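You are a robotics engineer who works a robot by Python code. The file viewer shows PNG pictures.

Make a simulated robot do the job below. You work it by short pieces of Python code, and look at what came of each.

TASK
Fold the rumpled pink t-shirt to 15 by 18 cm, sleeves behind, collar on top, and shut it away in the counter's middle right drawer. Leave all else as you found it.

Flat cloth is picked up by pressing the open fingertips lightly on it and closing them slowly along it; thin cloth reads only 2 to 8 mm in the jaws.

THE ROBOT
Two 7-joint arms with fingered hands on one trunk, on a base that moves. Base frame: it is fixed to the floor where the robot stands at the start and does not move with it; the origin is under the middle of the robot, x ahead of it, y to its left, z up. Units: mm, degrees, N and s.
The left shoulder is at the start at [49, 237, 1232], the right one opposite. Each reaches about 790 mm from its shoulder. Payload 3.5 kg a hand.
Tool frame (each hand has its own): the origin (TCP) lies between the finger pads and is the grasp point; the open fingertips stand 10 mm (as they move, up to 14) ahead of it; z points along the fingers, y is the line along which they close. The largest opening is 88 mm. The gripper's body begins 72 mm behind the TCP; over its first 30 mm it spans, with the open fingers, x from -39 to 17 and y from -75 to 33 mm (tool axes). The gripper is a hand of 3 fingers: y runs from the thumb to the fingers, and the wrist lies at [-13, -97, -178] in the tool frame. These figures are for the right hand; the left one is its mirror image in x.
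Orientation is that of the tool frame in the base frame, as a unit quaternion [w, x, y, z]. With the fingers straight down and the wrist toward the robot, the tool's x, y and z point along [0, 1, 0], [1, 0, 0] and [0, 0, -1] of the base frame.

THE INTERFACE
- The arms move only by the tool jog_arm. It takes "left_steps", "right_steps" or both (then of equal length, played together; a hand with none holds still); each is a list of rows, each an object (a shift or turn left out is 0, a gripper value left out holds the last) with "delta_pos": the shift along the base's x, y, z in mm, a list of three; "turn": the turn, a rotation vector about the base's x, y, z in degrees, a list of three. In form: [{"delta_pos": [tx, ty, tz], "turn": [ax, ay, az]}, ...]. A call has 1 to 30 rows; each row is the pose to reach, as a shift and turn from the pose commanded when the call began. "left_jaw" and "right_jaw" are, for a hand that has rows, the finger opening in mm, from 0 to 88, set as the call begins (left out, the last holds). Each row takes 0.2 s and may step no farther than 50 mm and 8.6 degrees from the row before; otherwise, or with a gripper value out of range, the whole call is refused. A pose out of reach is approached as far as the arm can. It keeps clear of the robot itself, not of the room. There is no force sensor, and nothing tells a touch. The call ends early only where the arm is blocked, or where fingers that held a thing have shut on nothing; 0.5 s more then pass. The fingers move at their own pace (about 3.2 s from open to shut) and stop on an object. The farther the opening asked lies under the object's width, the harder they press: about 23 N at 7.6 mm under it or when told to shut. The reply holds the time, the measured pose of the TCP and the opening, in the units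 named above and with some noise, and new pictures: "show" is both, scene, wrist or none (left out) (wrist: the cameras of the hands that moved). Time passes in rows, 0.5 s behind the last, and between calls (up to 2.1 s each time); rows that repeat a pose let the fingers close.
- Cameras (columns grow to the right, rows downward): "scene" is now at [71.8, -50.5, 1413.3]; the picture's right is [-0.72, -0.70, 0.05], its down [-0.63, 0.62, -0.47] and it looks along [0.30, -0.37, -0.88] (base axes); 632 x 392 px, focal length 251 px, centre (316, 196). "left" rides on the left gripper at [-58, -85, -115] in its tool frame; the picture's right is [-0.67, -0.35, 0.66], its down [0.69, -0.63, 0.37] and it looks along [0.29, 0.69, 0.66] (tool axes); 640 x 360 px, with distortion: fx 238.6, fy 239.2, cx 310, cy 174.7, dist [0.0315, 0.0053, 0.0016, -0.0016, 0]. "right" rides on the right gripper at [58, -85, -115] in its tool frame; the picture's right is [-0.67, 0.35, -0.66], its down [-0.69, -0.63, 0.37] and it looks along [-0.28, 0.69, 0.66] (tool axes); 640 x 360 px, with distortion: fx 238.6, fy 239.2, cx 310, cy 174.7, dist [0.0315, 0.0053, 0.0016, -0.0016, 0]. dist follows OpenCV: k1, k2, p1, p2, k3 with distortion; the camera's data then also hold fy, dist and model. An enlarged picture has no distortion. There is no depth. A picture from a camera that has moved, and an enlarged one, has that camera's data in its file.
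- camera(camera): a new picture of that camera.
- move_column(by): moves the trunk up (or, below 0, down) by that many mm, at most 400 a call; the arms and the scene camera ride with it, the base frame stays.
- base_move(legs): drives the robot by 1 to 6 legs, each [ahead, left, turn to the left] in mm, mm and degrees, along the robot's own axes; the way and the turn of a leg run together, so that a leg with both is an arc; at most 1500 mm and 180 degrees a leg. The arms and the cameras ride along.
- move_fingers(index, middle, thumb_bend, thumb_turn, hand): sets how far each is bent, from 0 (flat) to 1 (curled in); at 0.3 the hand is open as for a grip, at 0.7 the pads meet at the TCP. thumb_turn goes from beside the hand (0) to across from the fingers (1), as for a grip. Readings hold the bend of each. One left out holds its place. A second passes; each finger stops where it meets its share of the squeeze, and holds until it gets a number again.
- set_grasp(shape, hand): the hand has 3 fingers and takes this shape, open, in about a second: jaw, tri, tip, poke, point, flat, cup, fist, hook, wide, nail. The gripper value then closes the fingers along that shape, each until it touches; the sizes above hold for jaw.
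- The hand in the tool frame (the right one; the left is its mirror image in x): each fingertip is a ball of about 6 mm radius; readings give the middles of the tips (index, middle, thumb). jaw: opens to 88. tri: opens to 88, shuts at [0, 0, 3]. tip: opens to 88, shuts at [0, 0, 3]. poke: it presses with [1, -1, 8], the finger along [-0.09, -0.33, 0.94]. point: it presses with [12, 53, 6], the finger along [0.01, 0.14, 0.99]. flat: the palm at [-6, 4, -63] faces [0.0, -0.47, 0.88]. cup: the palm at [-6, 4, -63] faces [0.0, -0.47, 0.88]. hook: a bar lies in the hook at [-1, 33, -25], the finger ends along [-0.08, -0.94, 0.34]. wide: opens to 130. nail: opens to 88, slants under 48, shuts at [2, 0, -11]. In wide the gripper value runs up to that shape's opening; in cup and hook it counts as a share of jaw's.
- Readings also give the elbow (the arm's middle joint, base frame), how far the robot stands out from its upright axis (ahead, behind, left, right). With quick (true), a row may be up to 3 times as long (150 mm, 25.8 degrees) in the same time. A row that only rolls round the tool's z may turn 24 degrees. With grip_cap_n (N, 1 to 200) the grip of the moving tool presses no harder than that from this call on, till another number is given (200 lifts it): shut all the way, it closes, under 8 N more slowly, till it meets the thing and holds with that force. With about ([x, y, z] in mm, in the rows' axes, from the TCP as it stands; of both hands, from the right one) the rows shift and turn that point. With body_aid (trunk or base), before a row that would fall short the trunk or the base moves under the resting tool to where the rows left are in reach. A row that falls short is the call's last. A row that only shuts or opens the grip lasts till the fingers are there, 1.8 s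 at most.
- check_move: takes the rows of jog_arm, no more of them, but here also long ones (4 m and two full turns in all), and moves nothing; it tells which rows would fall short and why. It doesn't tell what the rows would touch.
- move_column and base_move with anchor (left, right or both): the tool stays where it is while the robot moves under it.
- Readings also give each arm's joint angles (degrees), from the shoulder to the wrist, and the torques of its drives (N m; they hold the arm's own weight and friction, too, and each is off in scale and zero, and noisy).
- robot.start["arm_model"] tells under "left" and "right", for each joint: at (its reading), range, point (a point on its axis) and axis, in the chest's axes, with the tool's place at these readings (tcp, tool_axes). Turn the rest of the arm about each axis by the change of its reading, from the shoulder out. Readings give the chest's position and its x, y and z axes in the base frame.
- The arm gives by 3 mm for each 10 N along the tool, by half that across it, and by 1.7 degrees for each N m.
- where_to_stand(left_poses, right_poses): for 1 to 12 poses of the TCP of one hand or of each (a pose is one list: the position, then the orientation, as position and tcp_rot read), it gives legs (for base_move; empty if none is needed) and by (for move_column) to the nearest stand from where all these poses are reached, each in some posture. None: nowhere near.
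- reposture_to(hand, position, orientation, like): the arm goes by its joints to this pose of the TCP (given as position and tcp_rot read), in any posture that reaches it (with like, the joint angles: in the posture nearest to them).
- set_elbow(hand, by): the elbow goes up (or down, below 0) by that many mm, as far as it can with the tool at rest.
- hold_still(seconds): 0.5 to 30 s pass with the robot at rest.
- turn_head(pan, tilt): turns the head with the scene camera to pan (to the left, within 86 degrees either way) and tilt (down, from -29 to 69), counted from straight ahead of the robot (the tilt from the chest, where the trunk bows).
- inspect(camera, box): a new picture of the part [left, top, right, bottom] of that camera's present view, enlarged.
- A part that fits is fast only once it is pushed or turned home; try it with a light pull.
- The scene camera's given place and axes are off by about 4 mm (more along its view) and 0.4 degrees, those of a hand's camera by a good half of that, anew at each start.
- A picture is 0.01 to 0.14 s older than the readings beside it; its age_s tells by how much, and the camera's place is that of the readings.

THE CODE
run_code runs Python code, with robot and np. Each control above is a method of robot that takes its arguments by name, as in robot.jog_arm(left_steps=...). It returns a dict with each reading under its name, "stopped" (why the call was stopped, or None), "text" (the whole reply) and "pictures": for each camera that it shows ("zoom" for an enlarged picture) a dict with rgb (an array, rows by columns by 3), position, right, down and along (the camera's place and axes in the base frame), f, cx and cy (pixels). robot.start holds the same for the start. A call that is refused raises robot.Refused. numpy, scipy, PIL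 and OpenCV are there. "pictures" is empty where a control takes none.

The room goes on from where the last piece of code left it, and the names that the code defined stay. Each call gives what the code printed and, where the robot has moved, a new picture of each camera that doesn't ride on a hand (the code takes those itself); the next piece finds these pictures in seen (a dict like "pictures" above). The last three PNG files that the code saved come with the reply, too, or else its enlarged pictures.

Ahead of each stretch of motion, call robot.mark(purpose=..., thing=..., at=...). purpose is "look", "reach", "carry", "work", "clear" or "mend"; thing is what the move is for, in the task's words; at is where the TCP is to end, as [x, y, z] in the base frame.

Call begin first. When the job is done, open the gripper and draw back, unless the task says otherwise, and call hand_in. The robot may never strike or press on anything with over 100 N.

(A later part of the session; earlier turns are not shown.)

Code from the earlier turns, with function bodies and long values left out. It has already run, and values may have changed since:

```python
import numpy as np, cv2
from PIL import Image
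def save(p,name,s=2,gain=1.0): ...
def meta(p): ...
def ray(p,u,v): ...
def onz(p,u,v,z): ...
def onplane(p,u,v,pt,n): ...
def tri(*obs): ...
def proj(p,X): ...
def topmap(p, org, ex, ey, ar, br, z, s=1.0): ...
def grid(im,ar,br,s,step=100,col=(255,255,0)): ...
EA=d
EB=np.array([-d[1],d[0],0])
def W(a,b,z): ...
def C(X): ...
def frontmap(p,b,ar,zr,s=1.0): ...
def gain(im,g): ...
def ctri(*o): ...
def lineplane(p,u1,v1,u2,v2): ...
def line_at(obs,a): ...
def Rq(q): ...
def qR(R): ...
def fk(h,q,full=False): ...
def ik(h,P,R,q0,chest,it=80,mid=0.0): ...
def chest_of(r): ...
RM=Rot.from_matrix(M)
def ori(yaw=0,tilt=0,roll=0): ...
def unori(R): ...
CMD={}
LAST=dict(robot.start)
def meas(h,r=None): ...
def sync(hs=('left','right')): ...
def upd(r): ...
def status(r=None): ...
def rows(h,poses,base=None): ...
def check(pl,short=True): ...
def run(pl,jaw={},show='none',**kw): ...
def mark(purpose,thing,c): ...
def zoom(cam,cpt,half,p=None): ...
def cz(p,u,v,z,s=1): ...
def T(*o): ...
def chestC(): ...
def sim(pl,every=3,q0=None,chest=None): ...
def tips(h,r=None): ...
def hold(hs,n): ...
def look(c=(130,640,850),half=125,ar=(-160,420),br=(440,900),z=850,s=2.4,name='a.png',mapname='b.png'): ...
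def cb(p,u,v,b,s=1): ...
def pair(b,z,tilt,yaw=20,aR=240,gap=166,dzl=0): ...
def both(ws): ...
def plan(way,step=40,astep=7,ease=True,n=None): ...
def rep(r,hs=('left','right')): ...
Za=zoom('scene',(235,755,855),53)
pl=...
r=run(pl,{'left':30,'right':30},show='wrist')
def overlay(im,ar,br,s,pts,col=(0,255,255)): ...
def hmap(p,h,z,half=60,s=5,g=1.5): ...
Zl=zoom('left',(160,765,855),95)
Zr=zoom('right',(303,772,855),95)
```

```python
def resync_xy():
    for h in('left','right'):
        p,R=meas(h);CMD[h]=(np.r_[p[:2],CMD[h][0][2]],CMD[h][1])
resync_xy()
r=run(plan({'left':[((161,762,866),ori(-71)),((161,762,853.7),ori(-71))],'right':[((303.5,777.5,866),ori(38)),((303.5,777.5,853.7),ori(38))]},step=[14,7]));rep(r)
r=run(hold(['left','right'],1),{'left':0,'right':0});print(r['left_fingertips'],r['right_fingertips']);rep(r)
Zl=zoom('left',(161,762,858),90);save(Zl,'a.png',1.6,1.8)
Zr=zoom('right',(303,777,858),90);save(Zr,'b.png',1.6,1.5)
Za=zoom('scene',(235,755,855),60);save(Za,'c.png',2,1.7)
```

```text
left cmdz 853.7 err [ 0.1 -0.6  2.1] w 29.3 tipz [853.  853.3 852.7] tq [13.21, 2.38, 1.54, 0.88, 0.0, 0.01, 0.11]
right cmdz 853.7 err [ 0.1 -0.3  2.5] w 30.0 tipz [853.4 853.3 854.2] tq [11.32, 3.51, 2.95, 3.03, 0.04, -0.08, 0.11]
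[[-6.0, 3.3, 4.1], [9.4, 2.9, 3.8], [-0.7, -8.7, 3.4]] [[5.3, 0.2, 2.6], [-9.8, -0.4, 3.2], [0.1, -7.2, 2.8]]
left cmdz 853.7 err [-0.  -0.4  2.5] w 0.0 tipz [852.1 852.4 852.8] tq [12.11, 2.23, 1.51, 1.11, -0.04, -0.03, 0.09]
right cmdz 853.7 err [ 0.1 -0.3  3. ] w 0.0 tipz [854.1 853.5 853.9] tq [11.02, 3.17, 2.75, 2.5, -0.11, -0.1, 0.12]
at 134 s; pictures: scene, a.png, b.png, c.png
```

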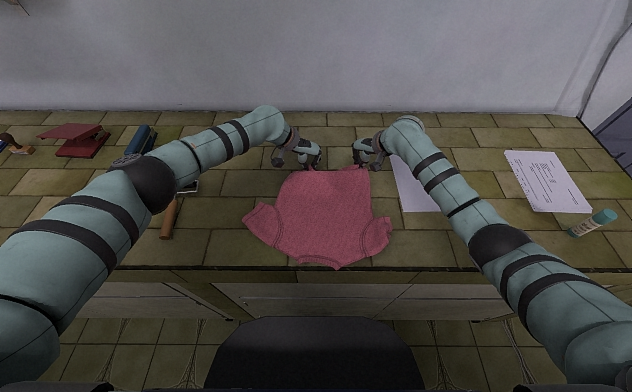

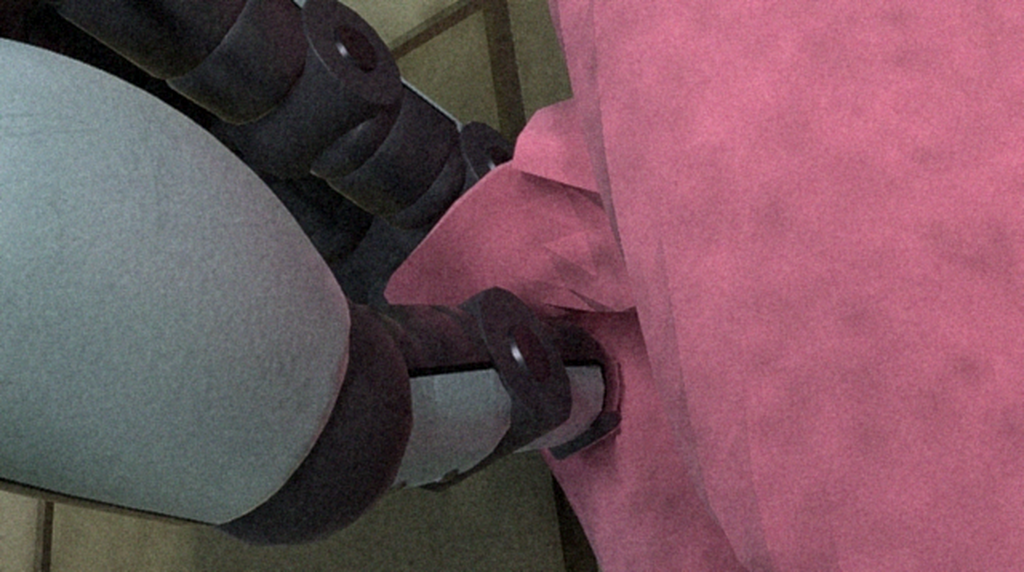

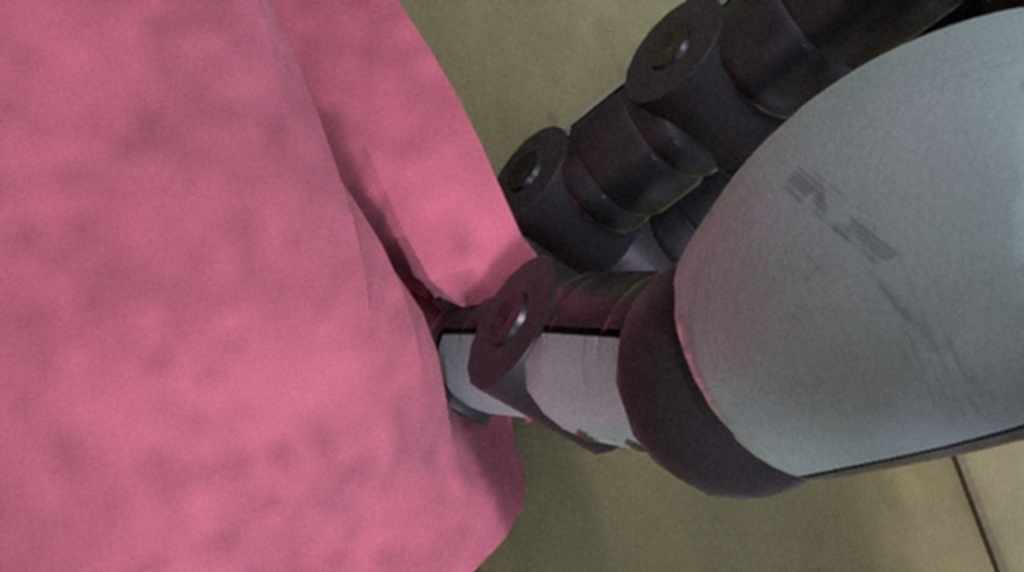

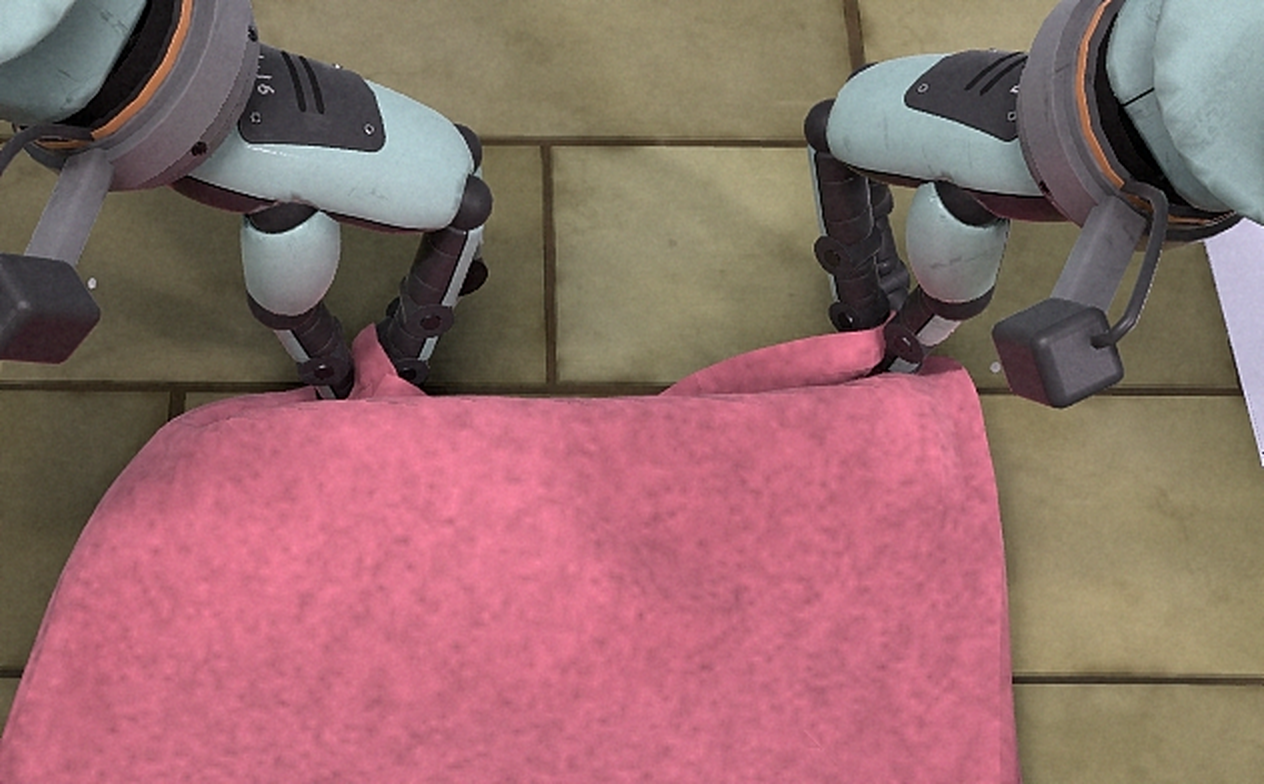

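```python
mark('work','pink t-shirt hem',[108,812,866])
pl=plan({'left':[((152,772,874),ori(-62,0)),((125,798,880),ori(-35,-4)),((108,810,872),ori(-14,-8))],
         'right':[((306,779,874),ori(33,0)),((324,786,880),ori(14,-4)),((336,786,872),ori(0,-8))]},step=12,astep=6)
if check(pl):
    r=run(pl,show='wrist');status(r);print(r['left_fingertips'],r['right_fingertips'])
    Z10=look((200,660,850),115,ar=(-20,420),br=(440,860),z=851,s=2.6)
    L15=r['pictures']['left'];R15=r['pictures']['right']
    Image.fromarray(gain(np.vstack([cv2.resize(L15['rgb'],None,fx=1.7,fy=1.7),cv2.resize(R15['rgb'],None,fx=1.7,fy=1.7)]),1.3)).save('c.png')
```

```text
12 rows: every row is in reach
left [108.5 810.2 872.4] [-14.2  -7.9   0.2] err [0.5 0.2 0.4] grip 0.0 q [79, 24, -88, 52, 86, -52, 53] elbow [ -81.  524. 1166.]
right [336.5 785.9 873.1] [-0.  -8.2 -0.5] err [ 0.5 -0.1  1.1] grip 0.0 q [46, 17, -21, 70, 45, -92, 55] elbow [ 465.  452. 1028.]
t 137.0 base [185. 180.] 0.5 chest [ 183.  176. 1223.] travel [-298.0, 156.0]
[[-4.7, 2.5, 3.6], [7.8, 2.8, 3.4], [1.3, -8.9, 2.7]] [[5.3, 0.2, 2.6], [-9.8, -0.4, 3.2], [-0.5, -5.9, 3.3]]
at 138 s; pictures: scene, a.png, b.png, c.png
```

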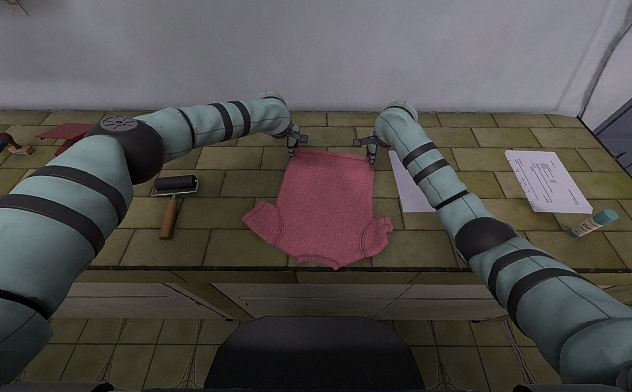

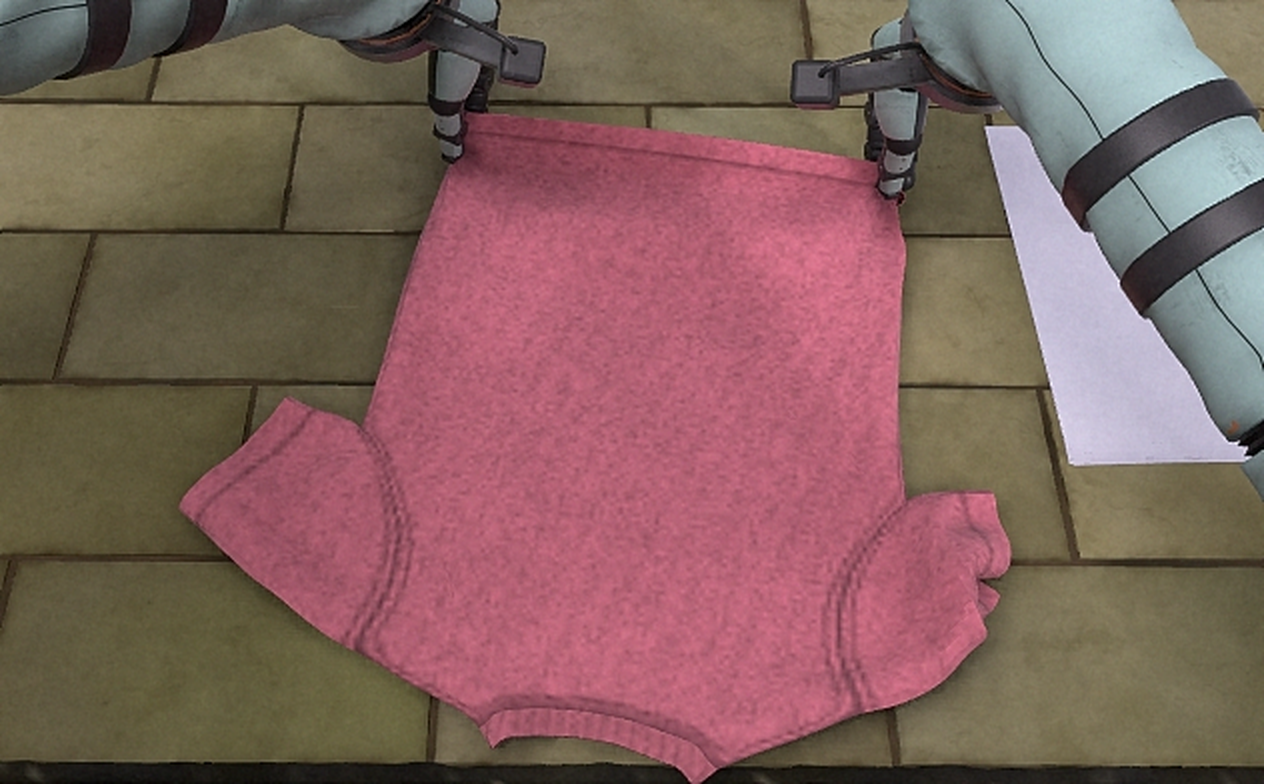

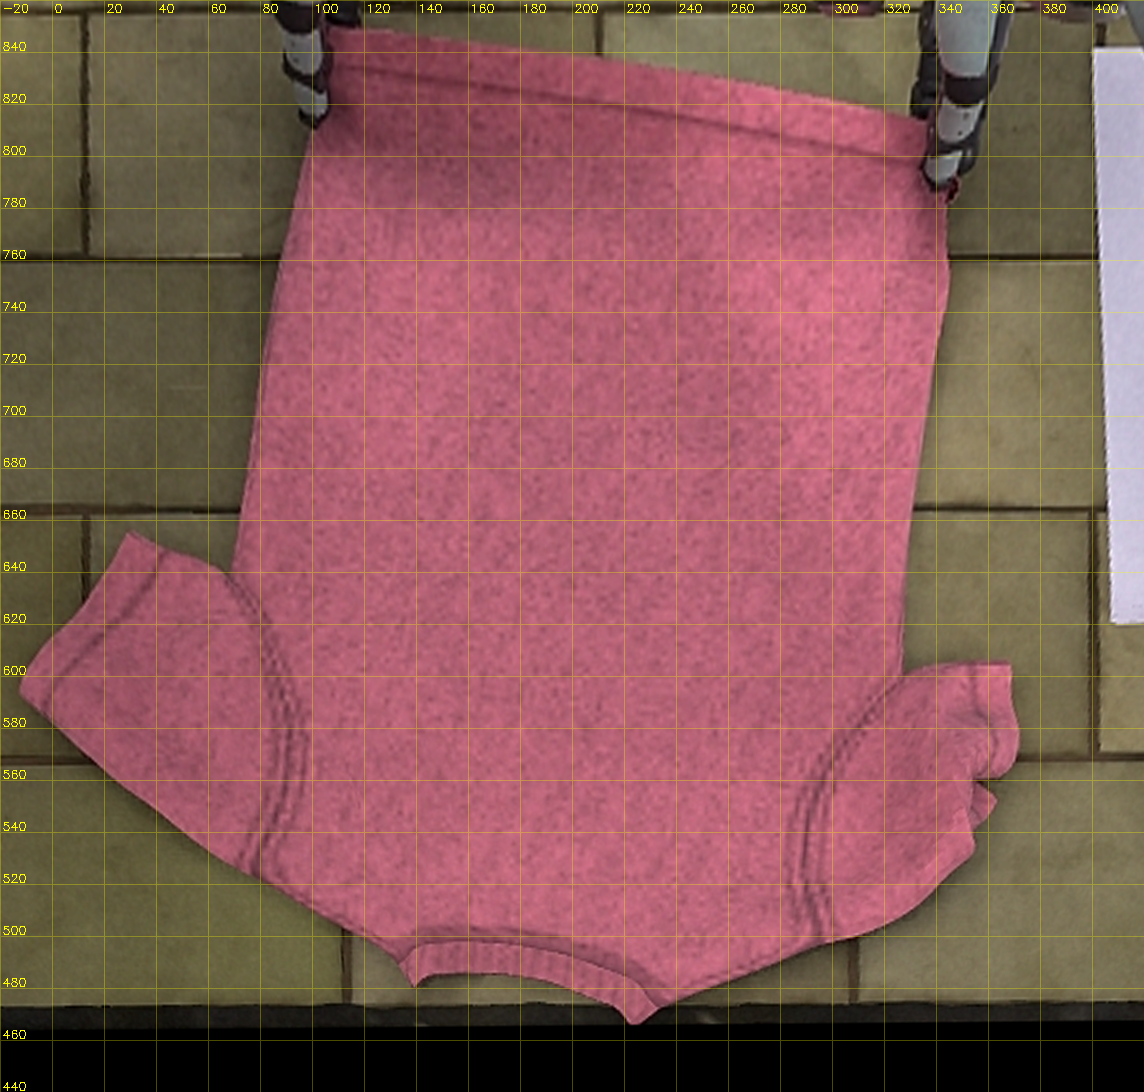

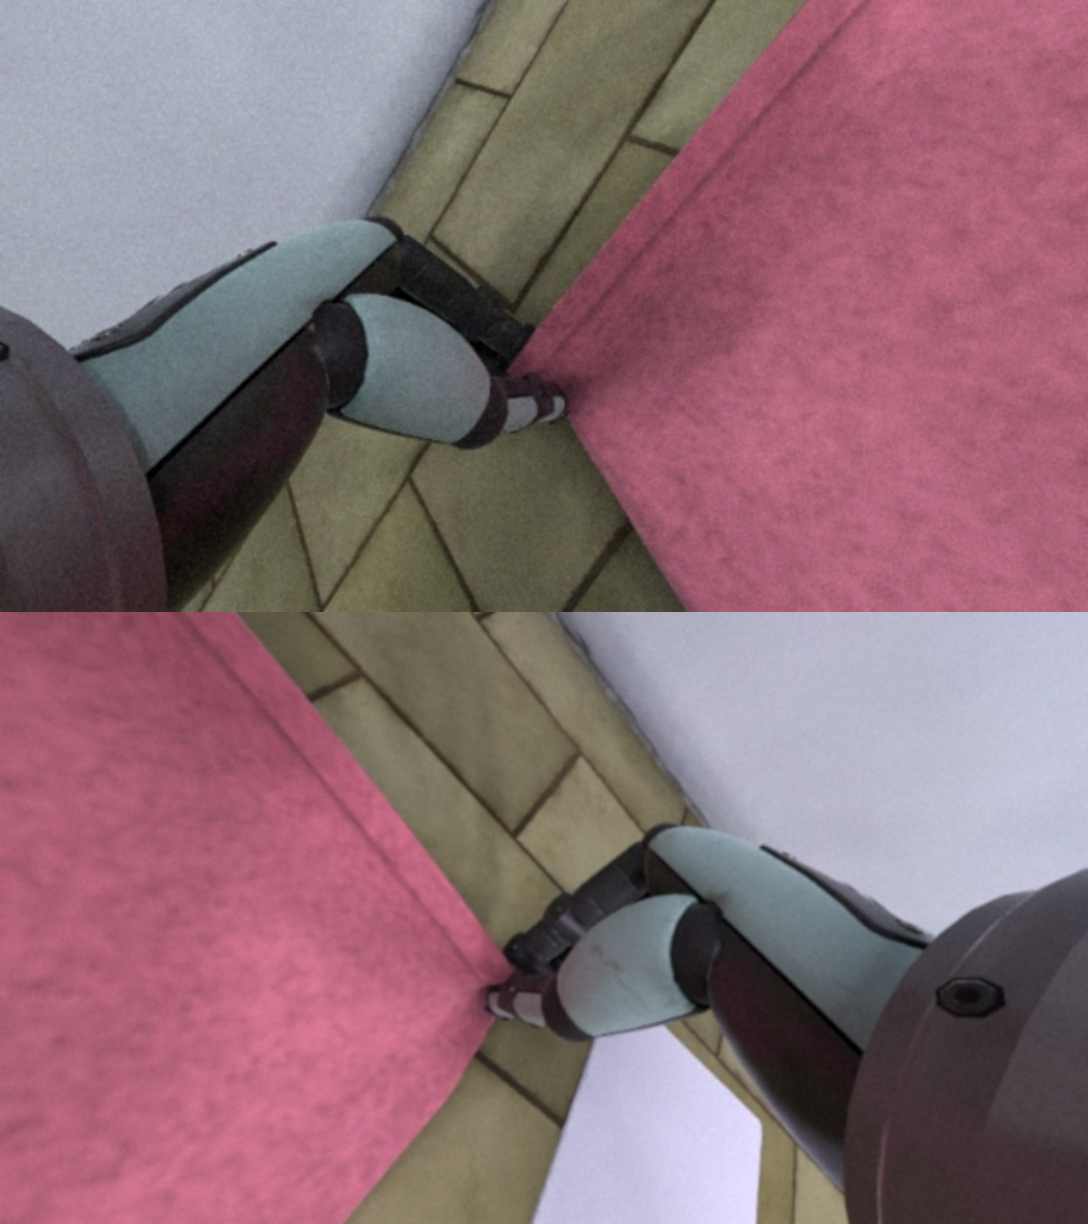

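```python
r=run(plan({'left':[((102,813,866),ori(-12,-10))],'right':[((343,785,866),ori(-4,-10))]},step=5))
mark('clear','pink t-shirt hem',[345,780,960])
r=run(hold(['left','right'],1),{'left':34,'right':34})
r=run(plan({'left':[((100,815,905),ori(-14,-6)),((85,790,965),ori(-35,0))],'right':[((345,787,905),ori(2,-6)),((385,770,965),ori(35,0))]},step=[18,30]));status(r)
Z11=look((200,660,850),122,ar=(-20,420),br=(440,860),z=851,s=2.6)
Za=zoom('scene',(350,560,855),53);save(Za,'c.png',2,1.7)
```

```text
left [ 84.6 790.  965.4] [-34.8   0.1  -0. ] err [-0.4 -0.   0.4] grip 35.0 q [81, 44, -82, 76, 90, -47, 33] elbow [-171.  508. 1214.]
right [385.5 769.5 965.7] [35.3 -0.  -0.2] err [ 0.5 -0.5  0.7] grip 33.8 q [43, 31, -13, 84, 76, -94, 17] elbow [ 538.  439. 1045.]
t 142.7 base [185. 180.] 0.5 chest [ 182.  176. 1224.] travel [-298.0, 156.0]
at 143 s; pictures: scene, a.png, b.png, c.png
```

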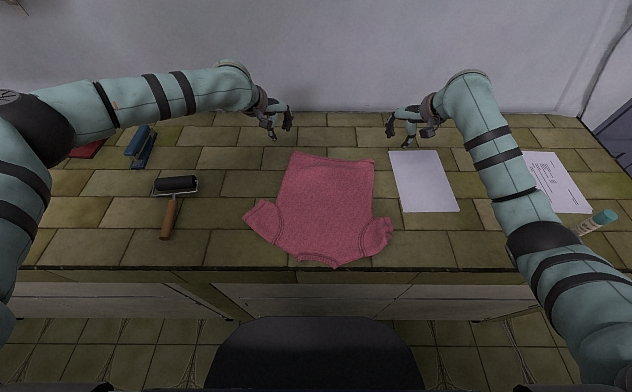

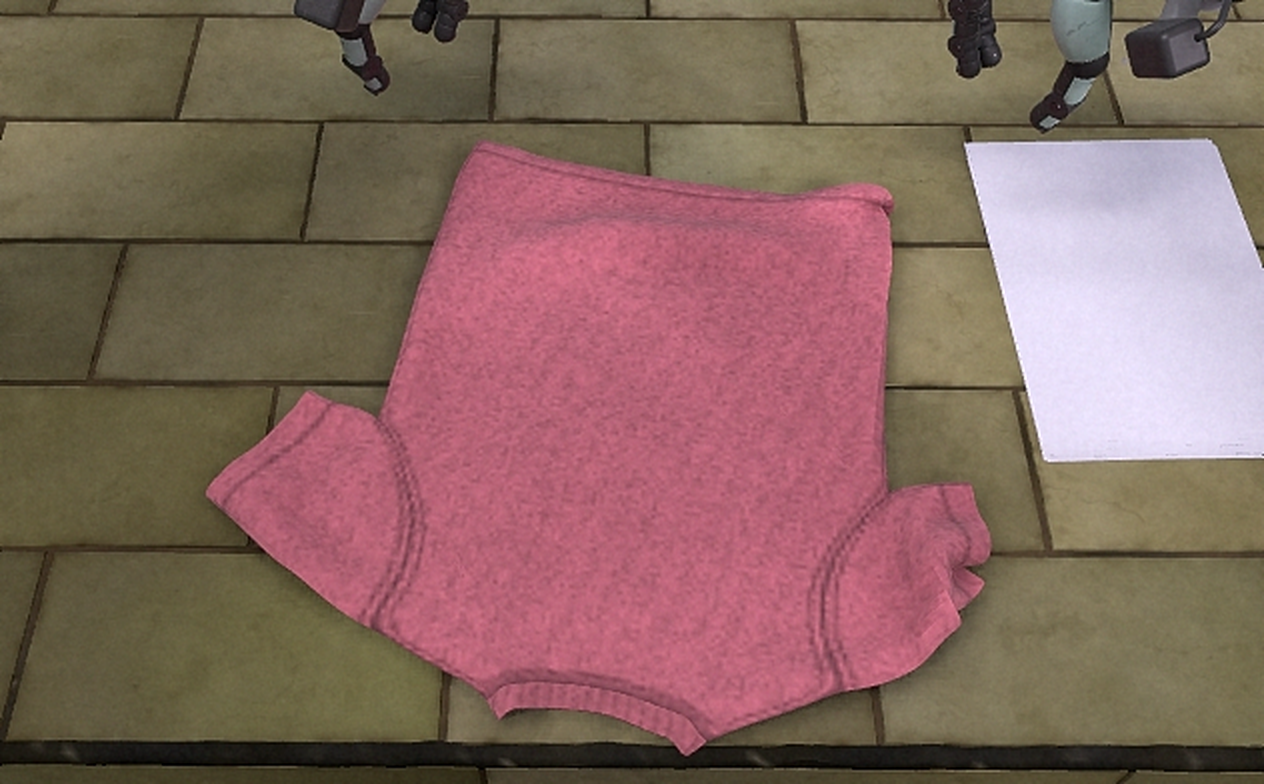

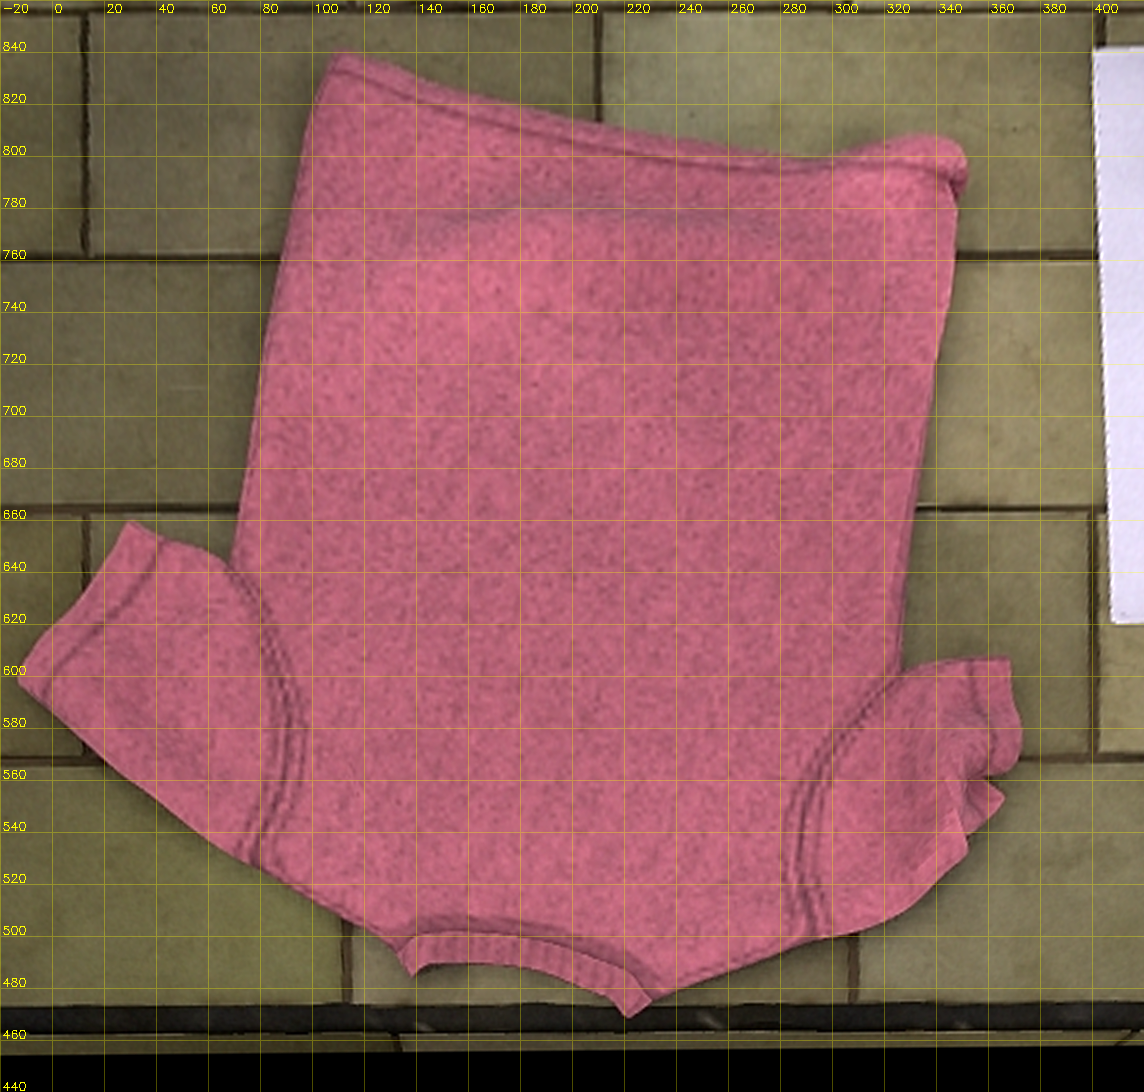

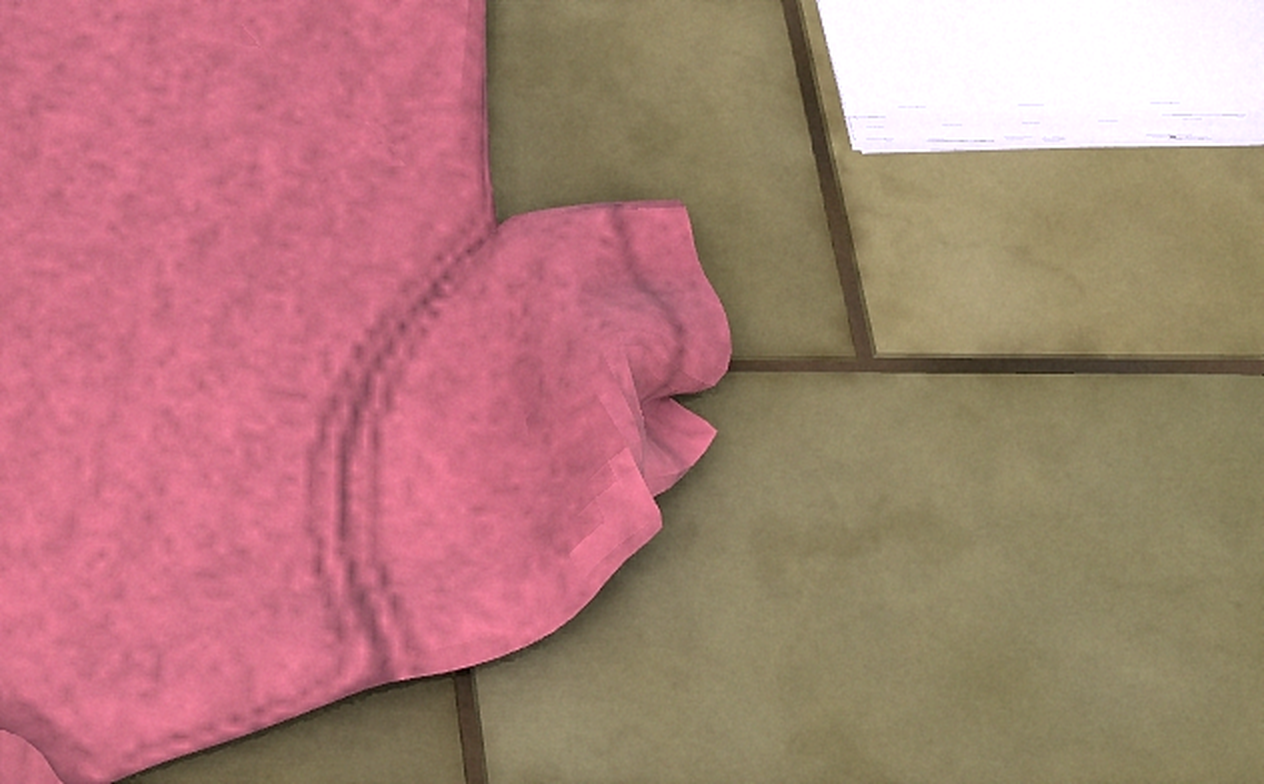

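```python
O=np.array([177.5,477.]);TH=np.radians(-8.3)
def UV(u,v,z): return np.array([O[0]+u*np.cos(TH)-v*np.sin(TH),O[1]+u*np.sin(TH)+v*np.cos(TH),z])
def toUV(a,b): d=np.array([a,b])-O;return np.round([d[0]*np.cos(TH)+d[1]*np.sin(TH),-d[0]*np.sin(TH)+d[1]*np.cos(TH)],0)
print([toUV(*p) for p in((68,642),(326,601),(107,840),(351,803),(347,761),(92,780),(-13,599),(29,659),(139,485),(221,469),(76,528),(292,499))])
fr={'right':[(UV(122,305,900),ori(80)),(UV(122,305,854),ori(80)),(UV(95,305,895),ori(80,-10)),(UV(45,305,874),ori(80,-25))],
    'left':[(UV(169,133,900),ori(-95)),(UV(169,133,854),ori(-95)),(UV(100,133,940),ori(-97,12)),(UV(3,133,877),ori(-98,25))]}
fl={'left':[(UV(-122,305,900),ori(-92)),(UV(-122,305,854),ori(-92)),(UV(-95,305,895),ori(-92,-10)),(UV(-45,305,874),ori(-92,-25))],
    'right':[(UV(-188,125,900),ori(75)),(UV(-188,125,854),ori(75)),(UV(-100,125,950),ori(78,12)),(UV(15,125,882),ori(80,25))]}
def P7(h,w): return W(*w[0]).round(1).tolist()+qR(RM*w[1])
r=robot.where_to_stand(left_poses=[P7('left',w) for w in fr['left']+fl['left']],right_poses=[P7('right',w) for w in fr['right']+fl['right']]);print(r['text'])
r=robot.where_to_stand(left_poses=[P7('left',w) for w in fr['left']],right_poses=[P7('right',w) for w in fr['right']]);print(r['text'])
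cp,cR=chestC()
for dz in (0,-80,-140):
    print('dz',dz)
    for f in (fr,fl):
        for h in f:
            q=LAST[h+'_joint angles'];o=[]
            for p,R in f[h]:
                q,e=ik(h,p,R.as_matrix(),q,(cp+[0,0,dz],cR),it=120,mid=0.1);o.append((round(e),round(q[3])))
            print(h,o)
```

```text
[array([-132.,  147.]), array([129., 144.]), array([-122.,  349.]), array([125., 348.]), array([127., 305.]), array([-128.,  287.]), array([-206.,   93.]), array([-173.,  159.]), array([-39.,   2.]), array([44., -2.]), array([-108.,   36.]), array([110.,  38.])]
legs: []
by: -200.0
legs: []
by: -200.0
dz 0
right [(0, 56), (0, 48), (0, 52), (0, 26)]
left [(0, 68), (0, 62), (0, 85), (0, 80)]
left [(12, 4), (23, 4), (14, 4), (33, 4)]
right [(0, 69), (0, 63), (0, 97), (0, 100)]
dz -80
right [(0, 64), (0, 60), (0, 60), (0, 42)]
left [(0, 76), (0, 72), (0, 91), (0, 91)]
left [(0, 21), (5, 7), (0, 11), (19, 4)]
right [(0, 76), (0, 73), (0, 102), (0, 110)]
dz -140
right [(0, 66), (0, 65), (0, 62), (0, 46)]
left [(0, 78), (0, 76), (0, 92), (0, 96)]
left [(0, 29), (0, 24), (0, 24), (14, 20)]
right [(0, 79), (0, 77), (0, 103), (0, 114)]
at 143 s; pictures: scene
```

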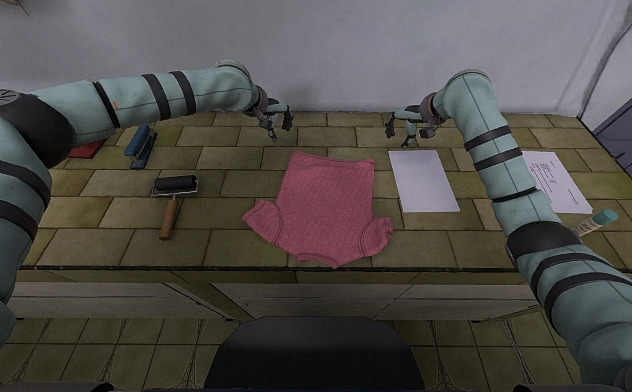

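```python
pre={'left':[((230,660,965),ori(-65)),(UV(169,133,885),ori(-95))],'right':[((365,765,935),ori(58)),(UV(122,305,885),ori(78))]}
pf=plan({h:pre[h]+fr[h][1:] for h in pre});ok=check(pf)
if ok:
    mark('reach','pink t-shirt right side',UV(122,305,854))
    r=run(plan(pre,step=[42,32]),{'left':30,'right':30},show='wrist');status(r);print(tips('left'),tips('right'))
    Zl=zoom('left',UV(165,133,852),110);Zr=zoom('right',UV(122,305,852),110)
    Image.fromarray(np.hstack([hmap(Zl,'left',854,g=1.8),hmap(Zr,'right',851)])).save('a.png')
```

```text
18 rows: every row is in reach
left [363.7 584.5 885.2] [-95.1  -0.    0.1] err [-0.2  0.3  0.2] grip 29.6 q [77, 7, -81, 68, 103, -51, -14] elbow [   4.  509. 1132.]
right [343.2 761.  885.4] [77.9  0.1 -0.3] err [ 0.9 -0.2  0.4] grip 29.6 q [50, 23, -15, 57, 95, -97, -36] elbow [ 491.  466. 1053.]
t 146.2 base [185. 180.] 0.5 chest [ 183.  176. 1223.] travel [-298.0, 156.0]
[[384.3 578.  882.4]
 [385.5 591.4 881.8]
 [343.1 586.8 881.7]] [[322.2 760.5 882.3]
 [323.7 773.6 882.8]
 [363.6 756.7 883.6]]
at 146 s; pictures: scene, a.png
```

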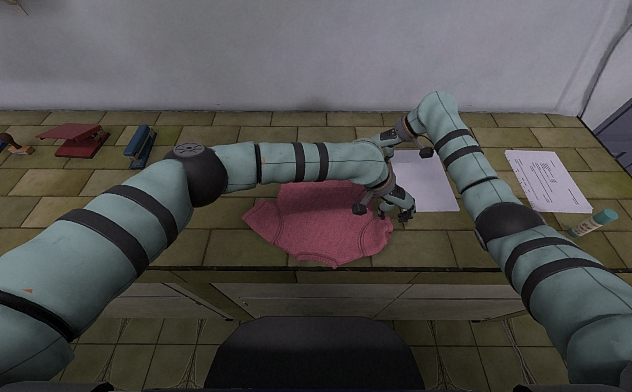

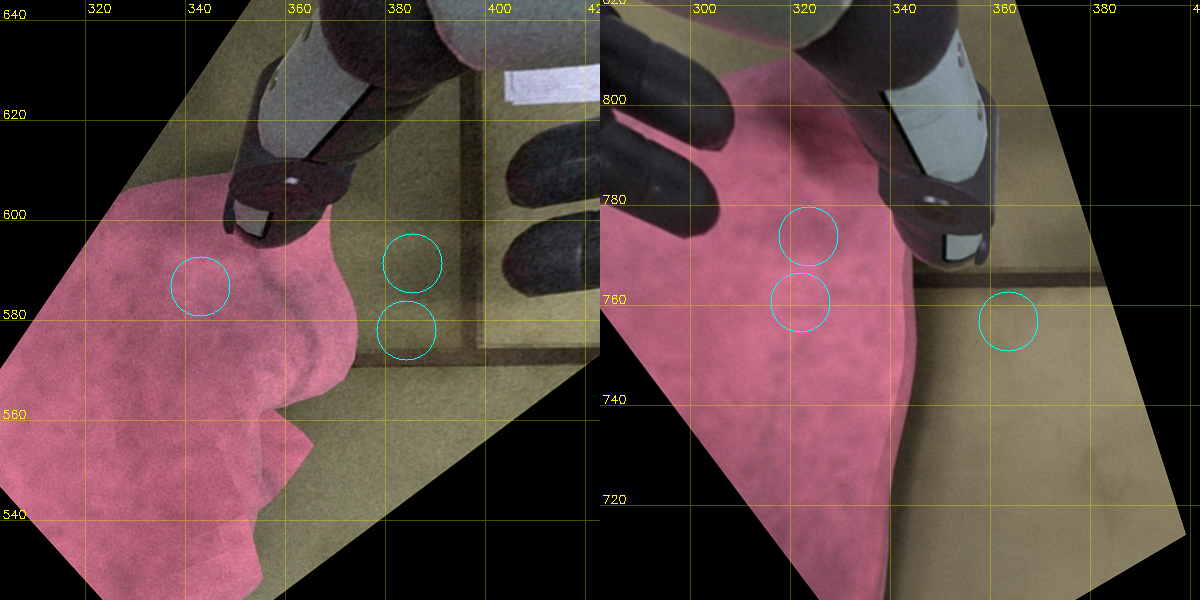

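```python
EU=np.array([np.cos(TH),np.sin(TH),0]);EV=np.array([-np.sin(TH),np.cos(TH),0]);EZ=np.array([0,0,1.])
r=run(plan({'left':[(np.r_[364,585,866],ori(-95)),(np.r_[364,585,853.8],ori(-95))],'right':[(np.r_[340,761,866],ori(78)),(np.r_[340,761,853.8],ori(78))]},step=[14,7]));rep(r)
def closing(shift,n=7,tail=2):
    fr_=[0.08,0.25,0.42,0.6,0.77,0.92,1.0][:n]+[1.0]*tail
    return {h:[(CMD[h][0]+np.array(s)*f,CMD[h][1]) for f in fr_] for h,s in shift.items()}
r=run(closing({'left':-13*EU,'right':-15*EU}),{'left':0,'right':0},show='wrist');print(r['left_fingertips'],r['right_fingertips']);rep(r)
Zl=zoom('left',CMD['left'][0],90);Zr=zoom('right',CMD['right'][0],90)
Image.fromarray(np.vstack([gain(Zl['rgb'],1.8),gain(Zr['rgb'],1.5)])).resize((960,1080),Image.LANCZOS).save('c.png')
Z12=look((200,660,850),122,ar=(-20,420),br=(440,860),z=851,s=2.6)
```

```text
left cmdz 853.8 err [-0.1  0.3  1.7] w 29.6 tipz [852.6 852.1 852.1] tq [12.4, 0.56, 2.84, 1.2, 0.06, 0.06, 0.15]
right cmdz 853.8 err [0.5 0.2 2.5] w 29.6 tipz [853.3 853.4 854.4] tq [12.78, 3.33, 2.27, 2.29, -0.18, -0.14, 0.06]
[[-5.2, 3.5, 4.5], [9.3, 0.9, 3.5], [-0.4, -6.8, 3.4]] [[5.3, -4.0, 0.4], [-9.0, 2.0, 3.8], [-2.2, -5.0, 2.3]]
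left cmdz 853.8 err [-0.2 -0.   2.3] w 0.0 tipz [851.6 852.6 852.7] tq [11.63, 0.99, 2.73, 1.28, 0.03, 0.11, 0.06]
right cmdz 853.8 err [0.8 0.3 2.7] w 0.0 tipz [856.  852.8 854.2] tq [12.35, 3.75, 1.89, 2.21, -0.25, -0.06, 0.08]
at 150 s; pictures: scene, c.png, a.png, b.png
```

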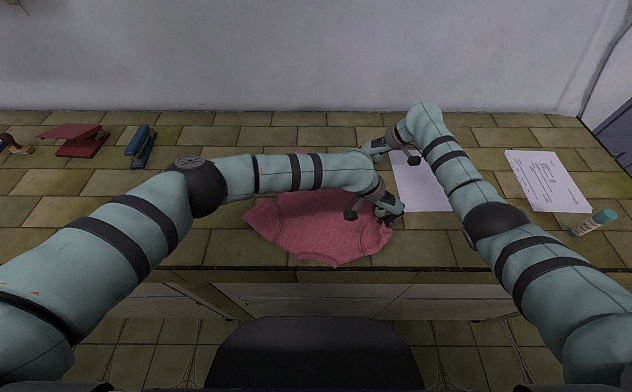

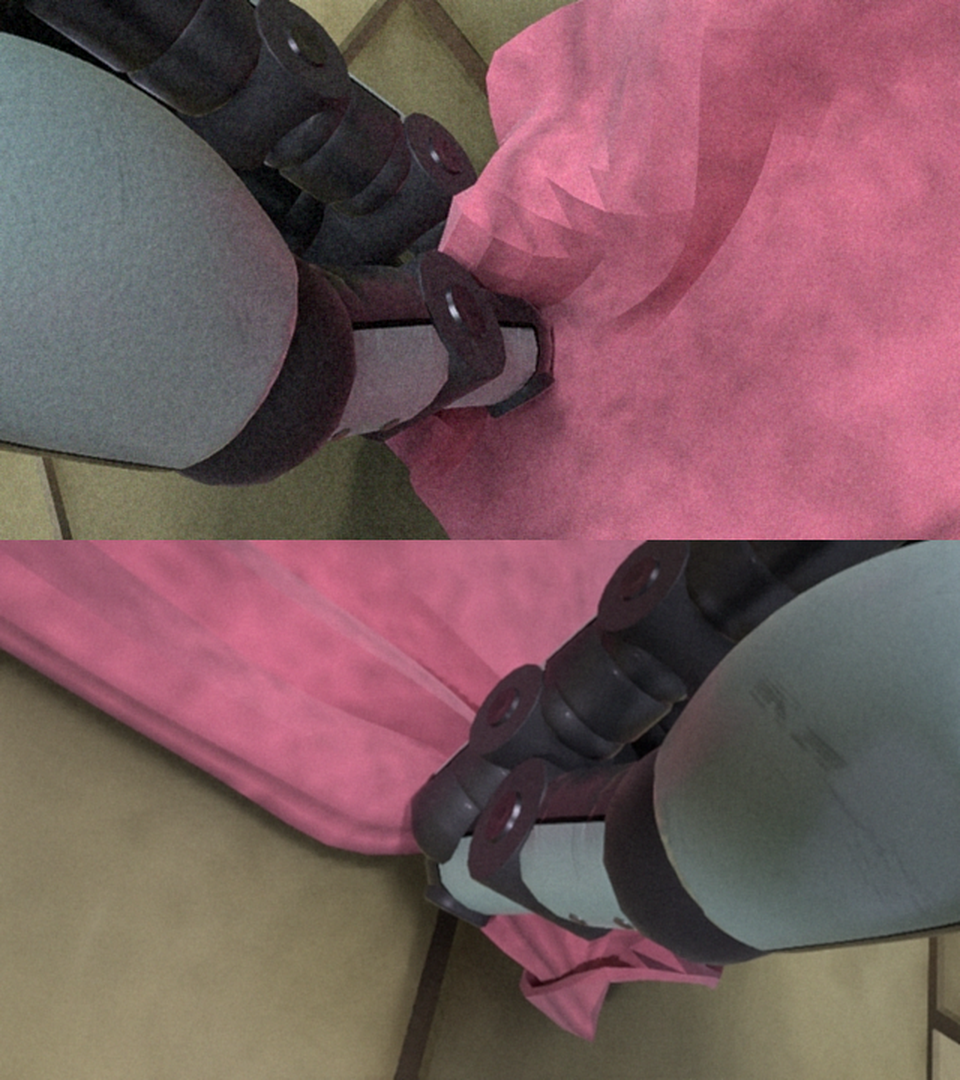

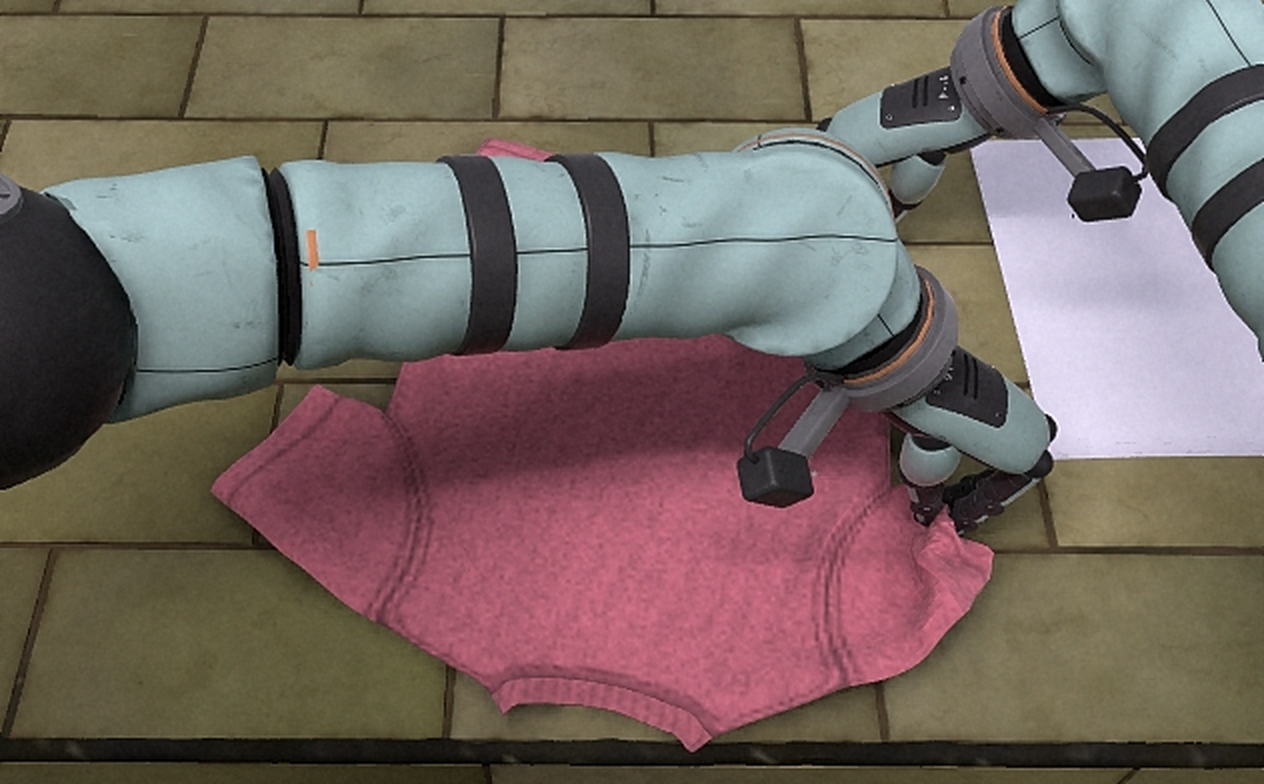

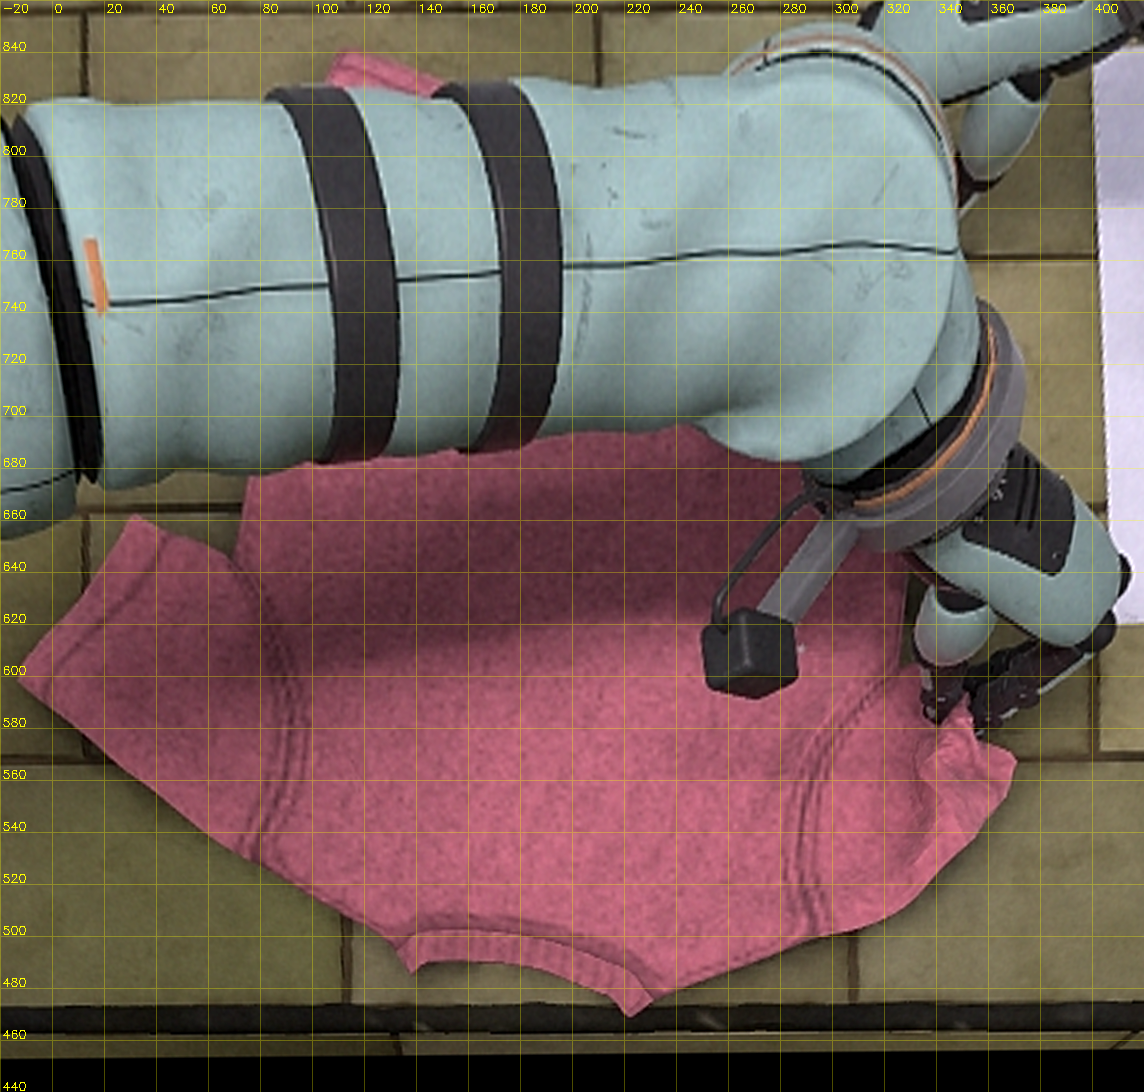

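```python
mark('work','pink t-shirt right side',UV(44,305,874))
pl=plan({'right':[(UV(102,305,876),ori(78,-3)),(UV(78,305,892),ori(78,-12)),(UV(55,305,886),ori(76,-20)),(UV(44,305,875),ori(75,-24))],
         'left':[(UV(142,133,898),ori(-95,3)),(UV(84,133,932),ori(-97,12)),(UV(28,133,910),ori(-98,21)),(UV(2,133,880),ori(-98,25))]},step=20,astep=5)
if check(pl):
    r=run(pl,show='wrist');status(r);print(r['left_fingertips'],r['right_fingertips'])
    Z13=look((200,660,850),122,ar=(-20,420),br=(440,860),z=855,s=2.6)
    L16=r['pictures']['left'];R16=r['pictures']['right']
    Image.fromarray(gain(np.vstack([cv2.resize(L16['rgb'],None,fx=1.7,fy=1.7),cv2.resize(R16['rgb'],None,fx=1.7,fy=1.7)]),1.3)).save('c.png')
```

```text
12 rows: every row is in reach
left [196.9 608.4 880.2] [-98.1  25.    0.1] err [-1.8  0.1  0.2] grip 0.0 q [48, 33, -58, 82, 129, -57, -58] elbow [-167.  446. 1053.]
right [265.2 772.1 875.3] [ 75.  -23.8  -0. ] err [ 0.2 -0.4  0.3] grip 0.0 q [68, 9, -29, 32, 77, -95, -23] elbow [ 387.  509. 1114.]
t 153.9 base [185. 180.] 0.5 chest [ 182.  176. 1223.] travel [-298.0, 156.0]
[[-6.2, 3.7, 4.0], [8.6, 0.3, 2.6], [-0.4, -6.8, 3.4]] [[5.3, -4.0, 0.4], [-10.9, 1.9, 3.1], [-2.2, -2.5, 3.2]]
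at 154 s; pictures: scene, a.png, b.png, c.png
```

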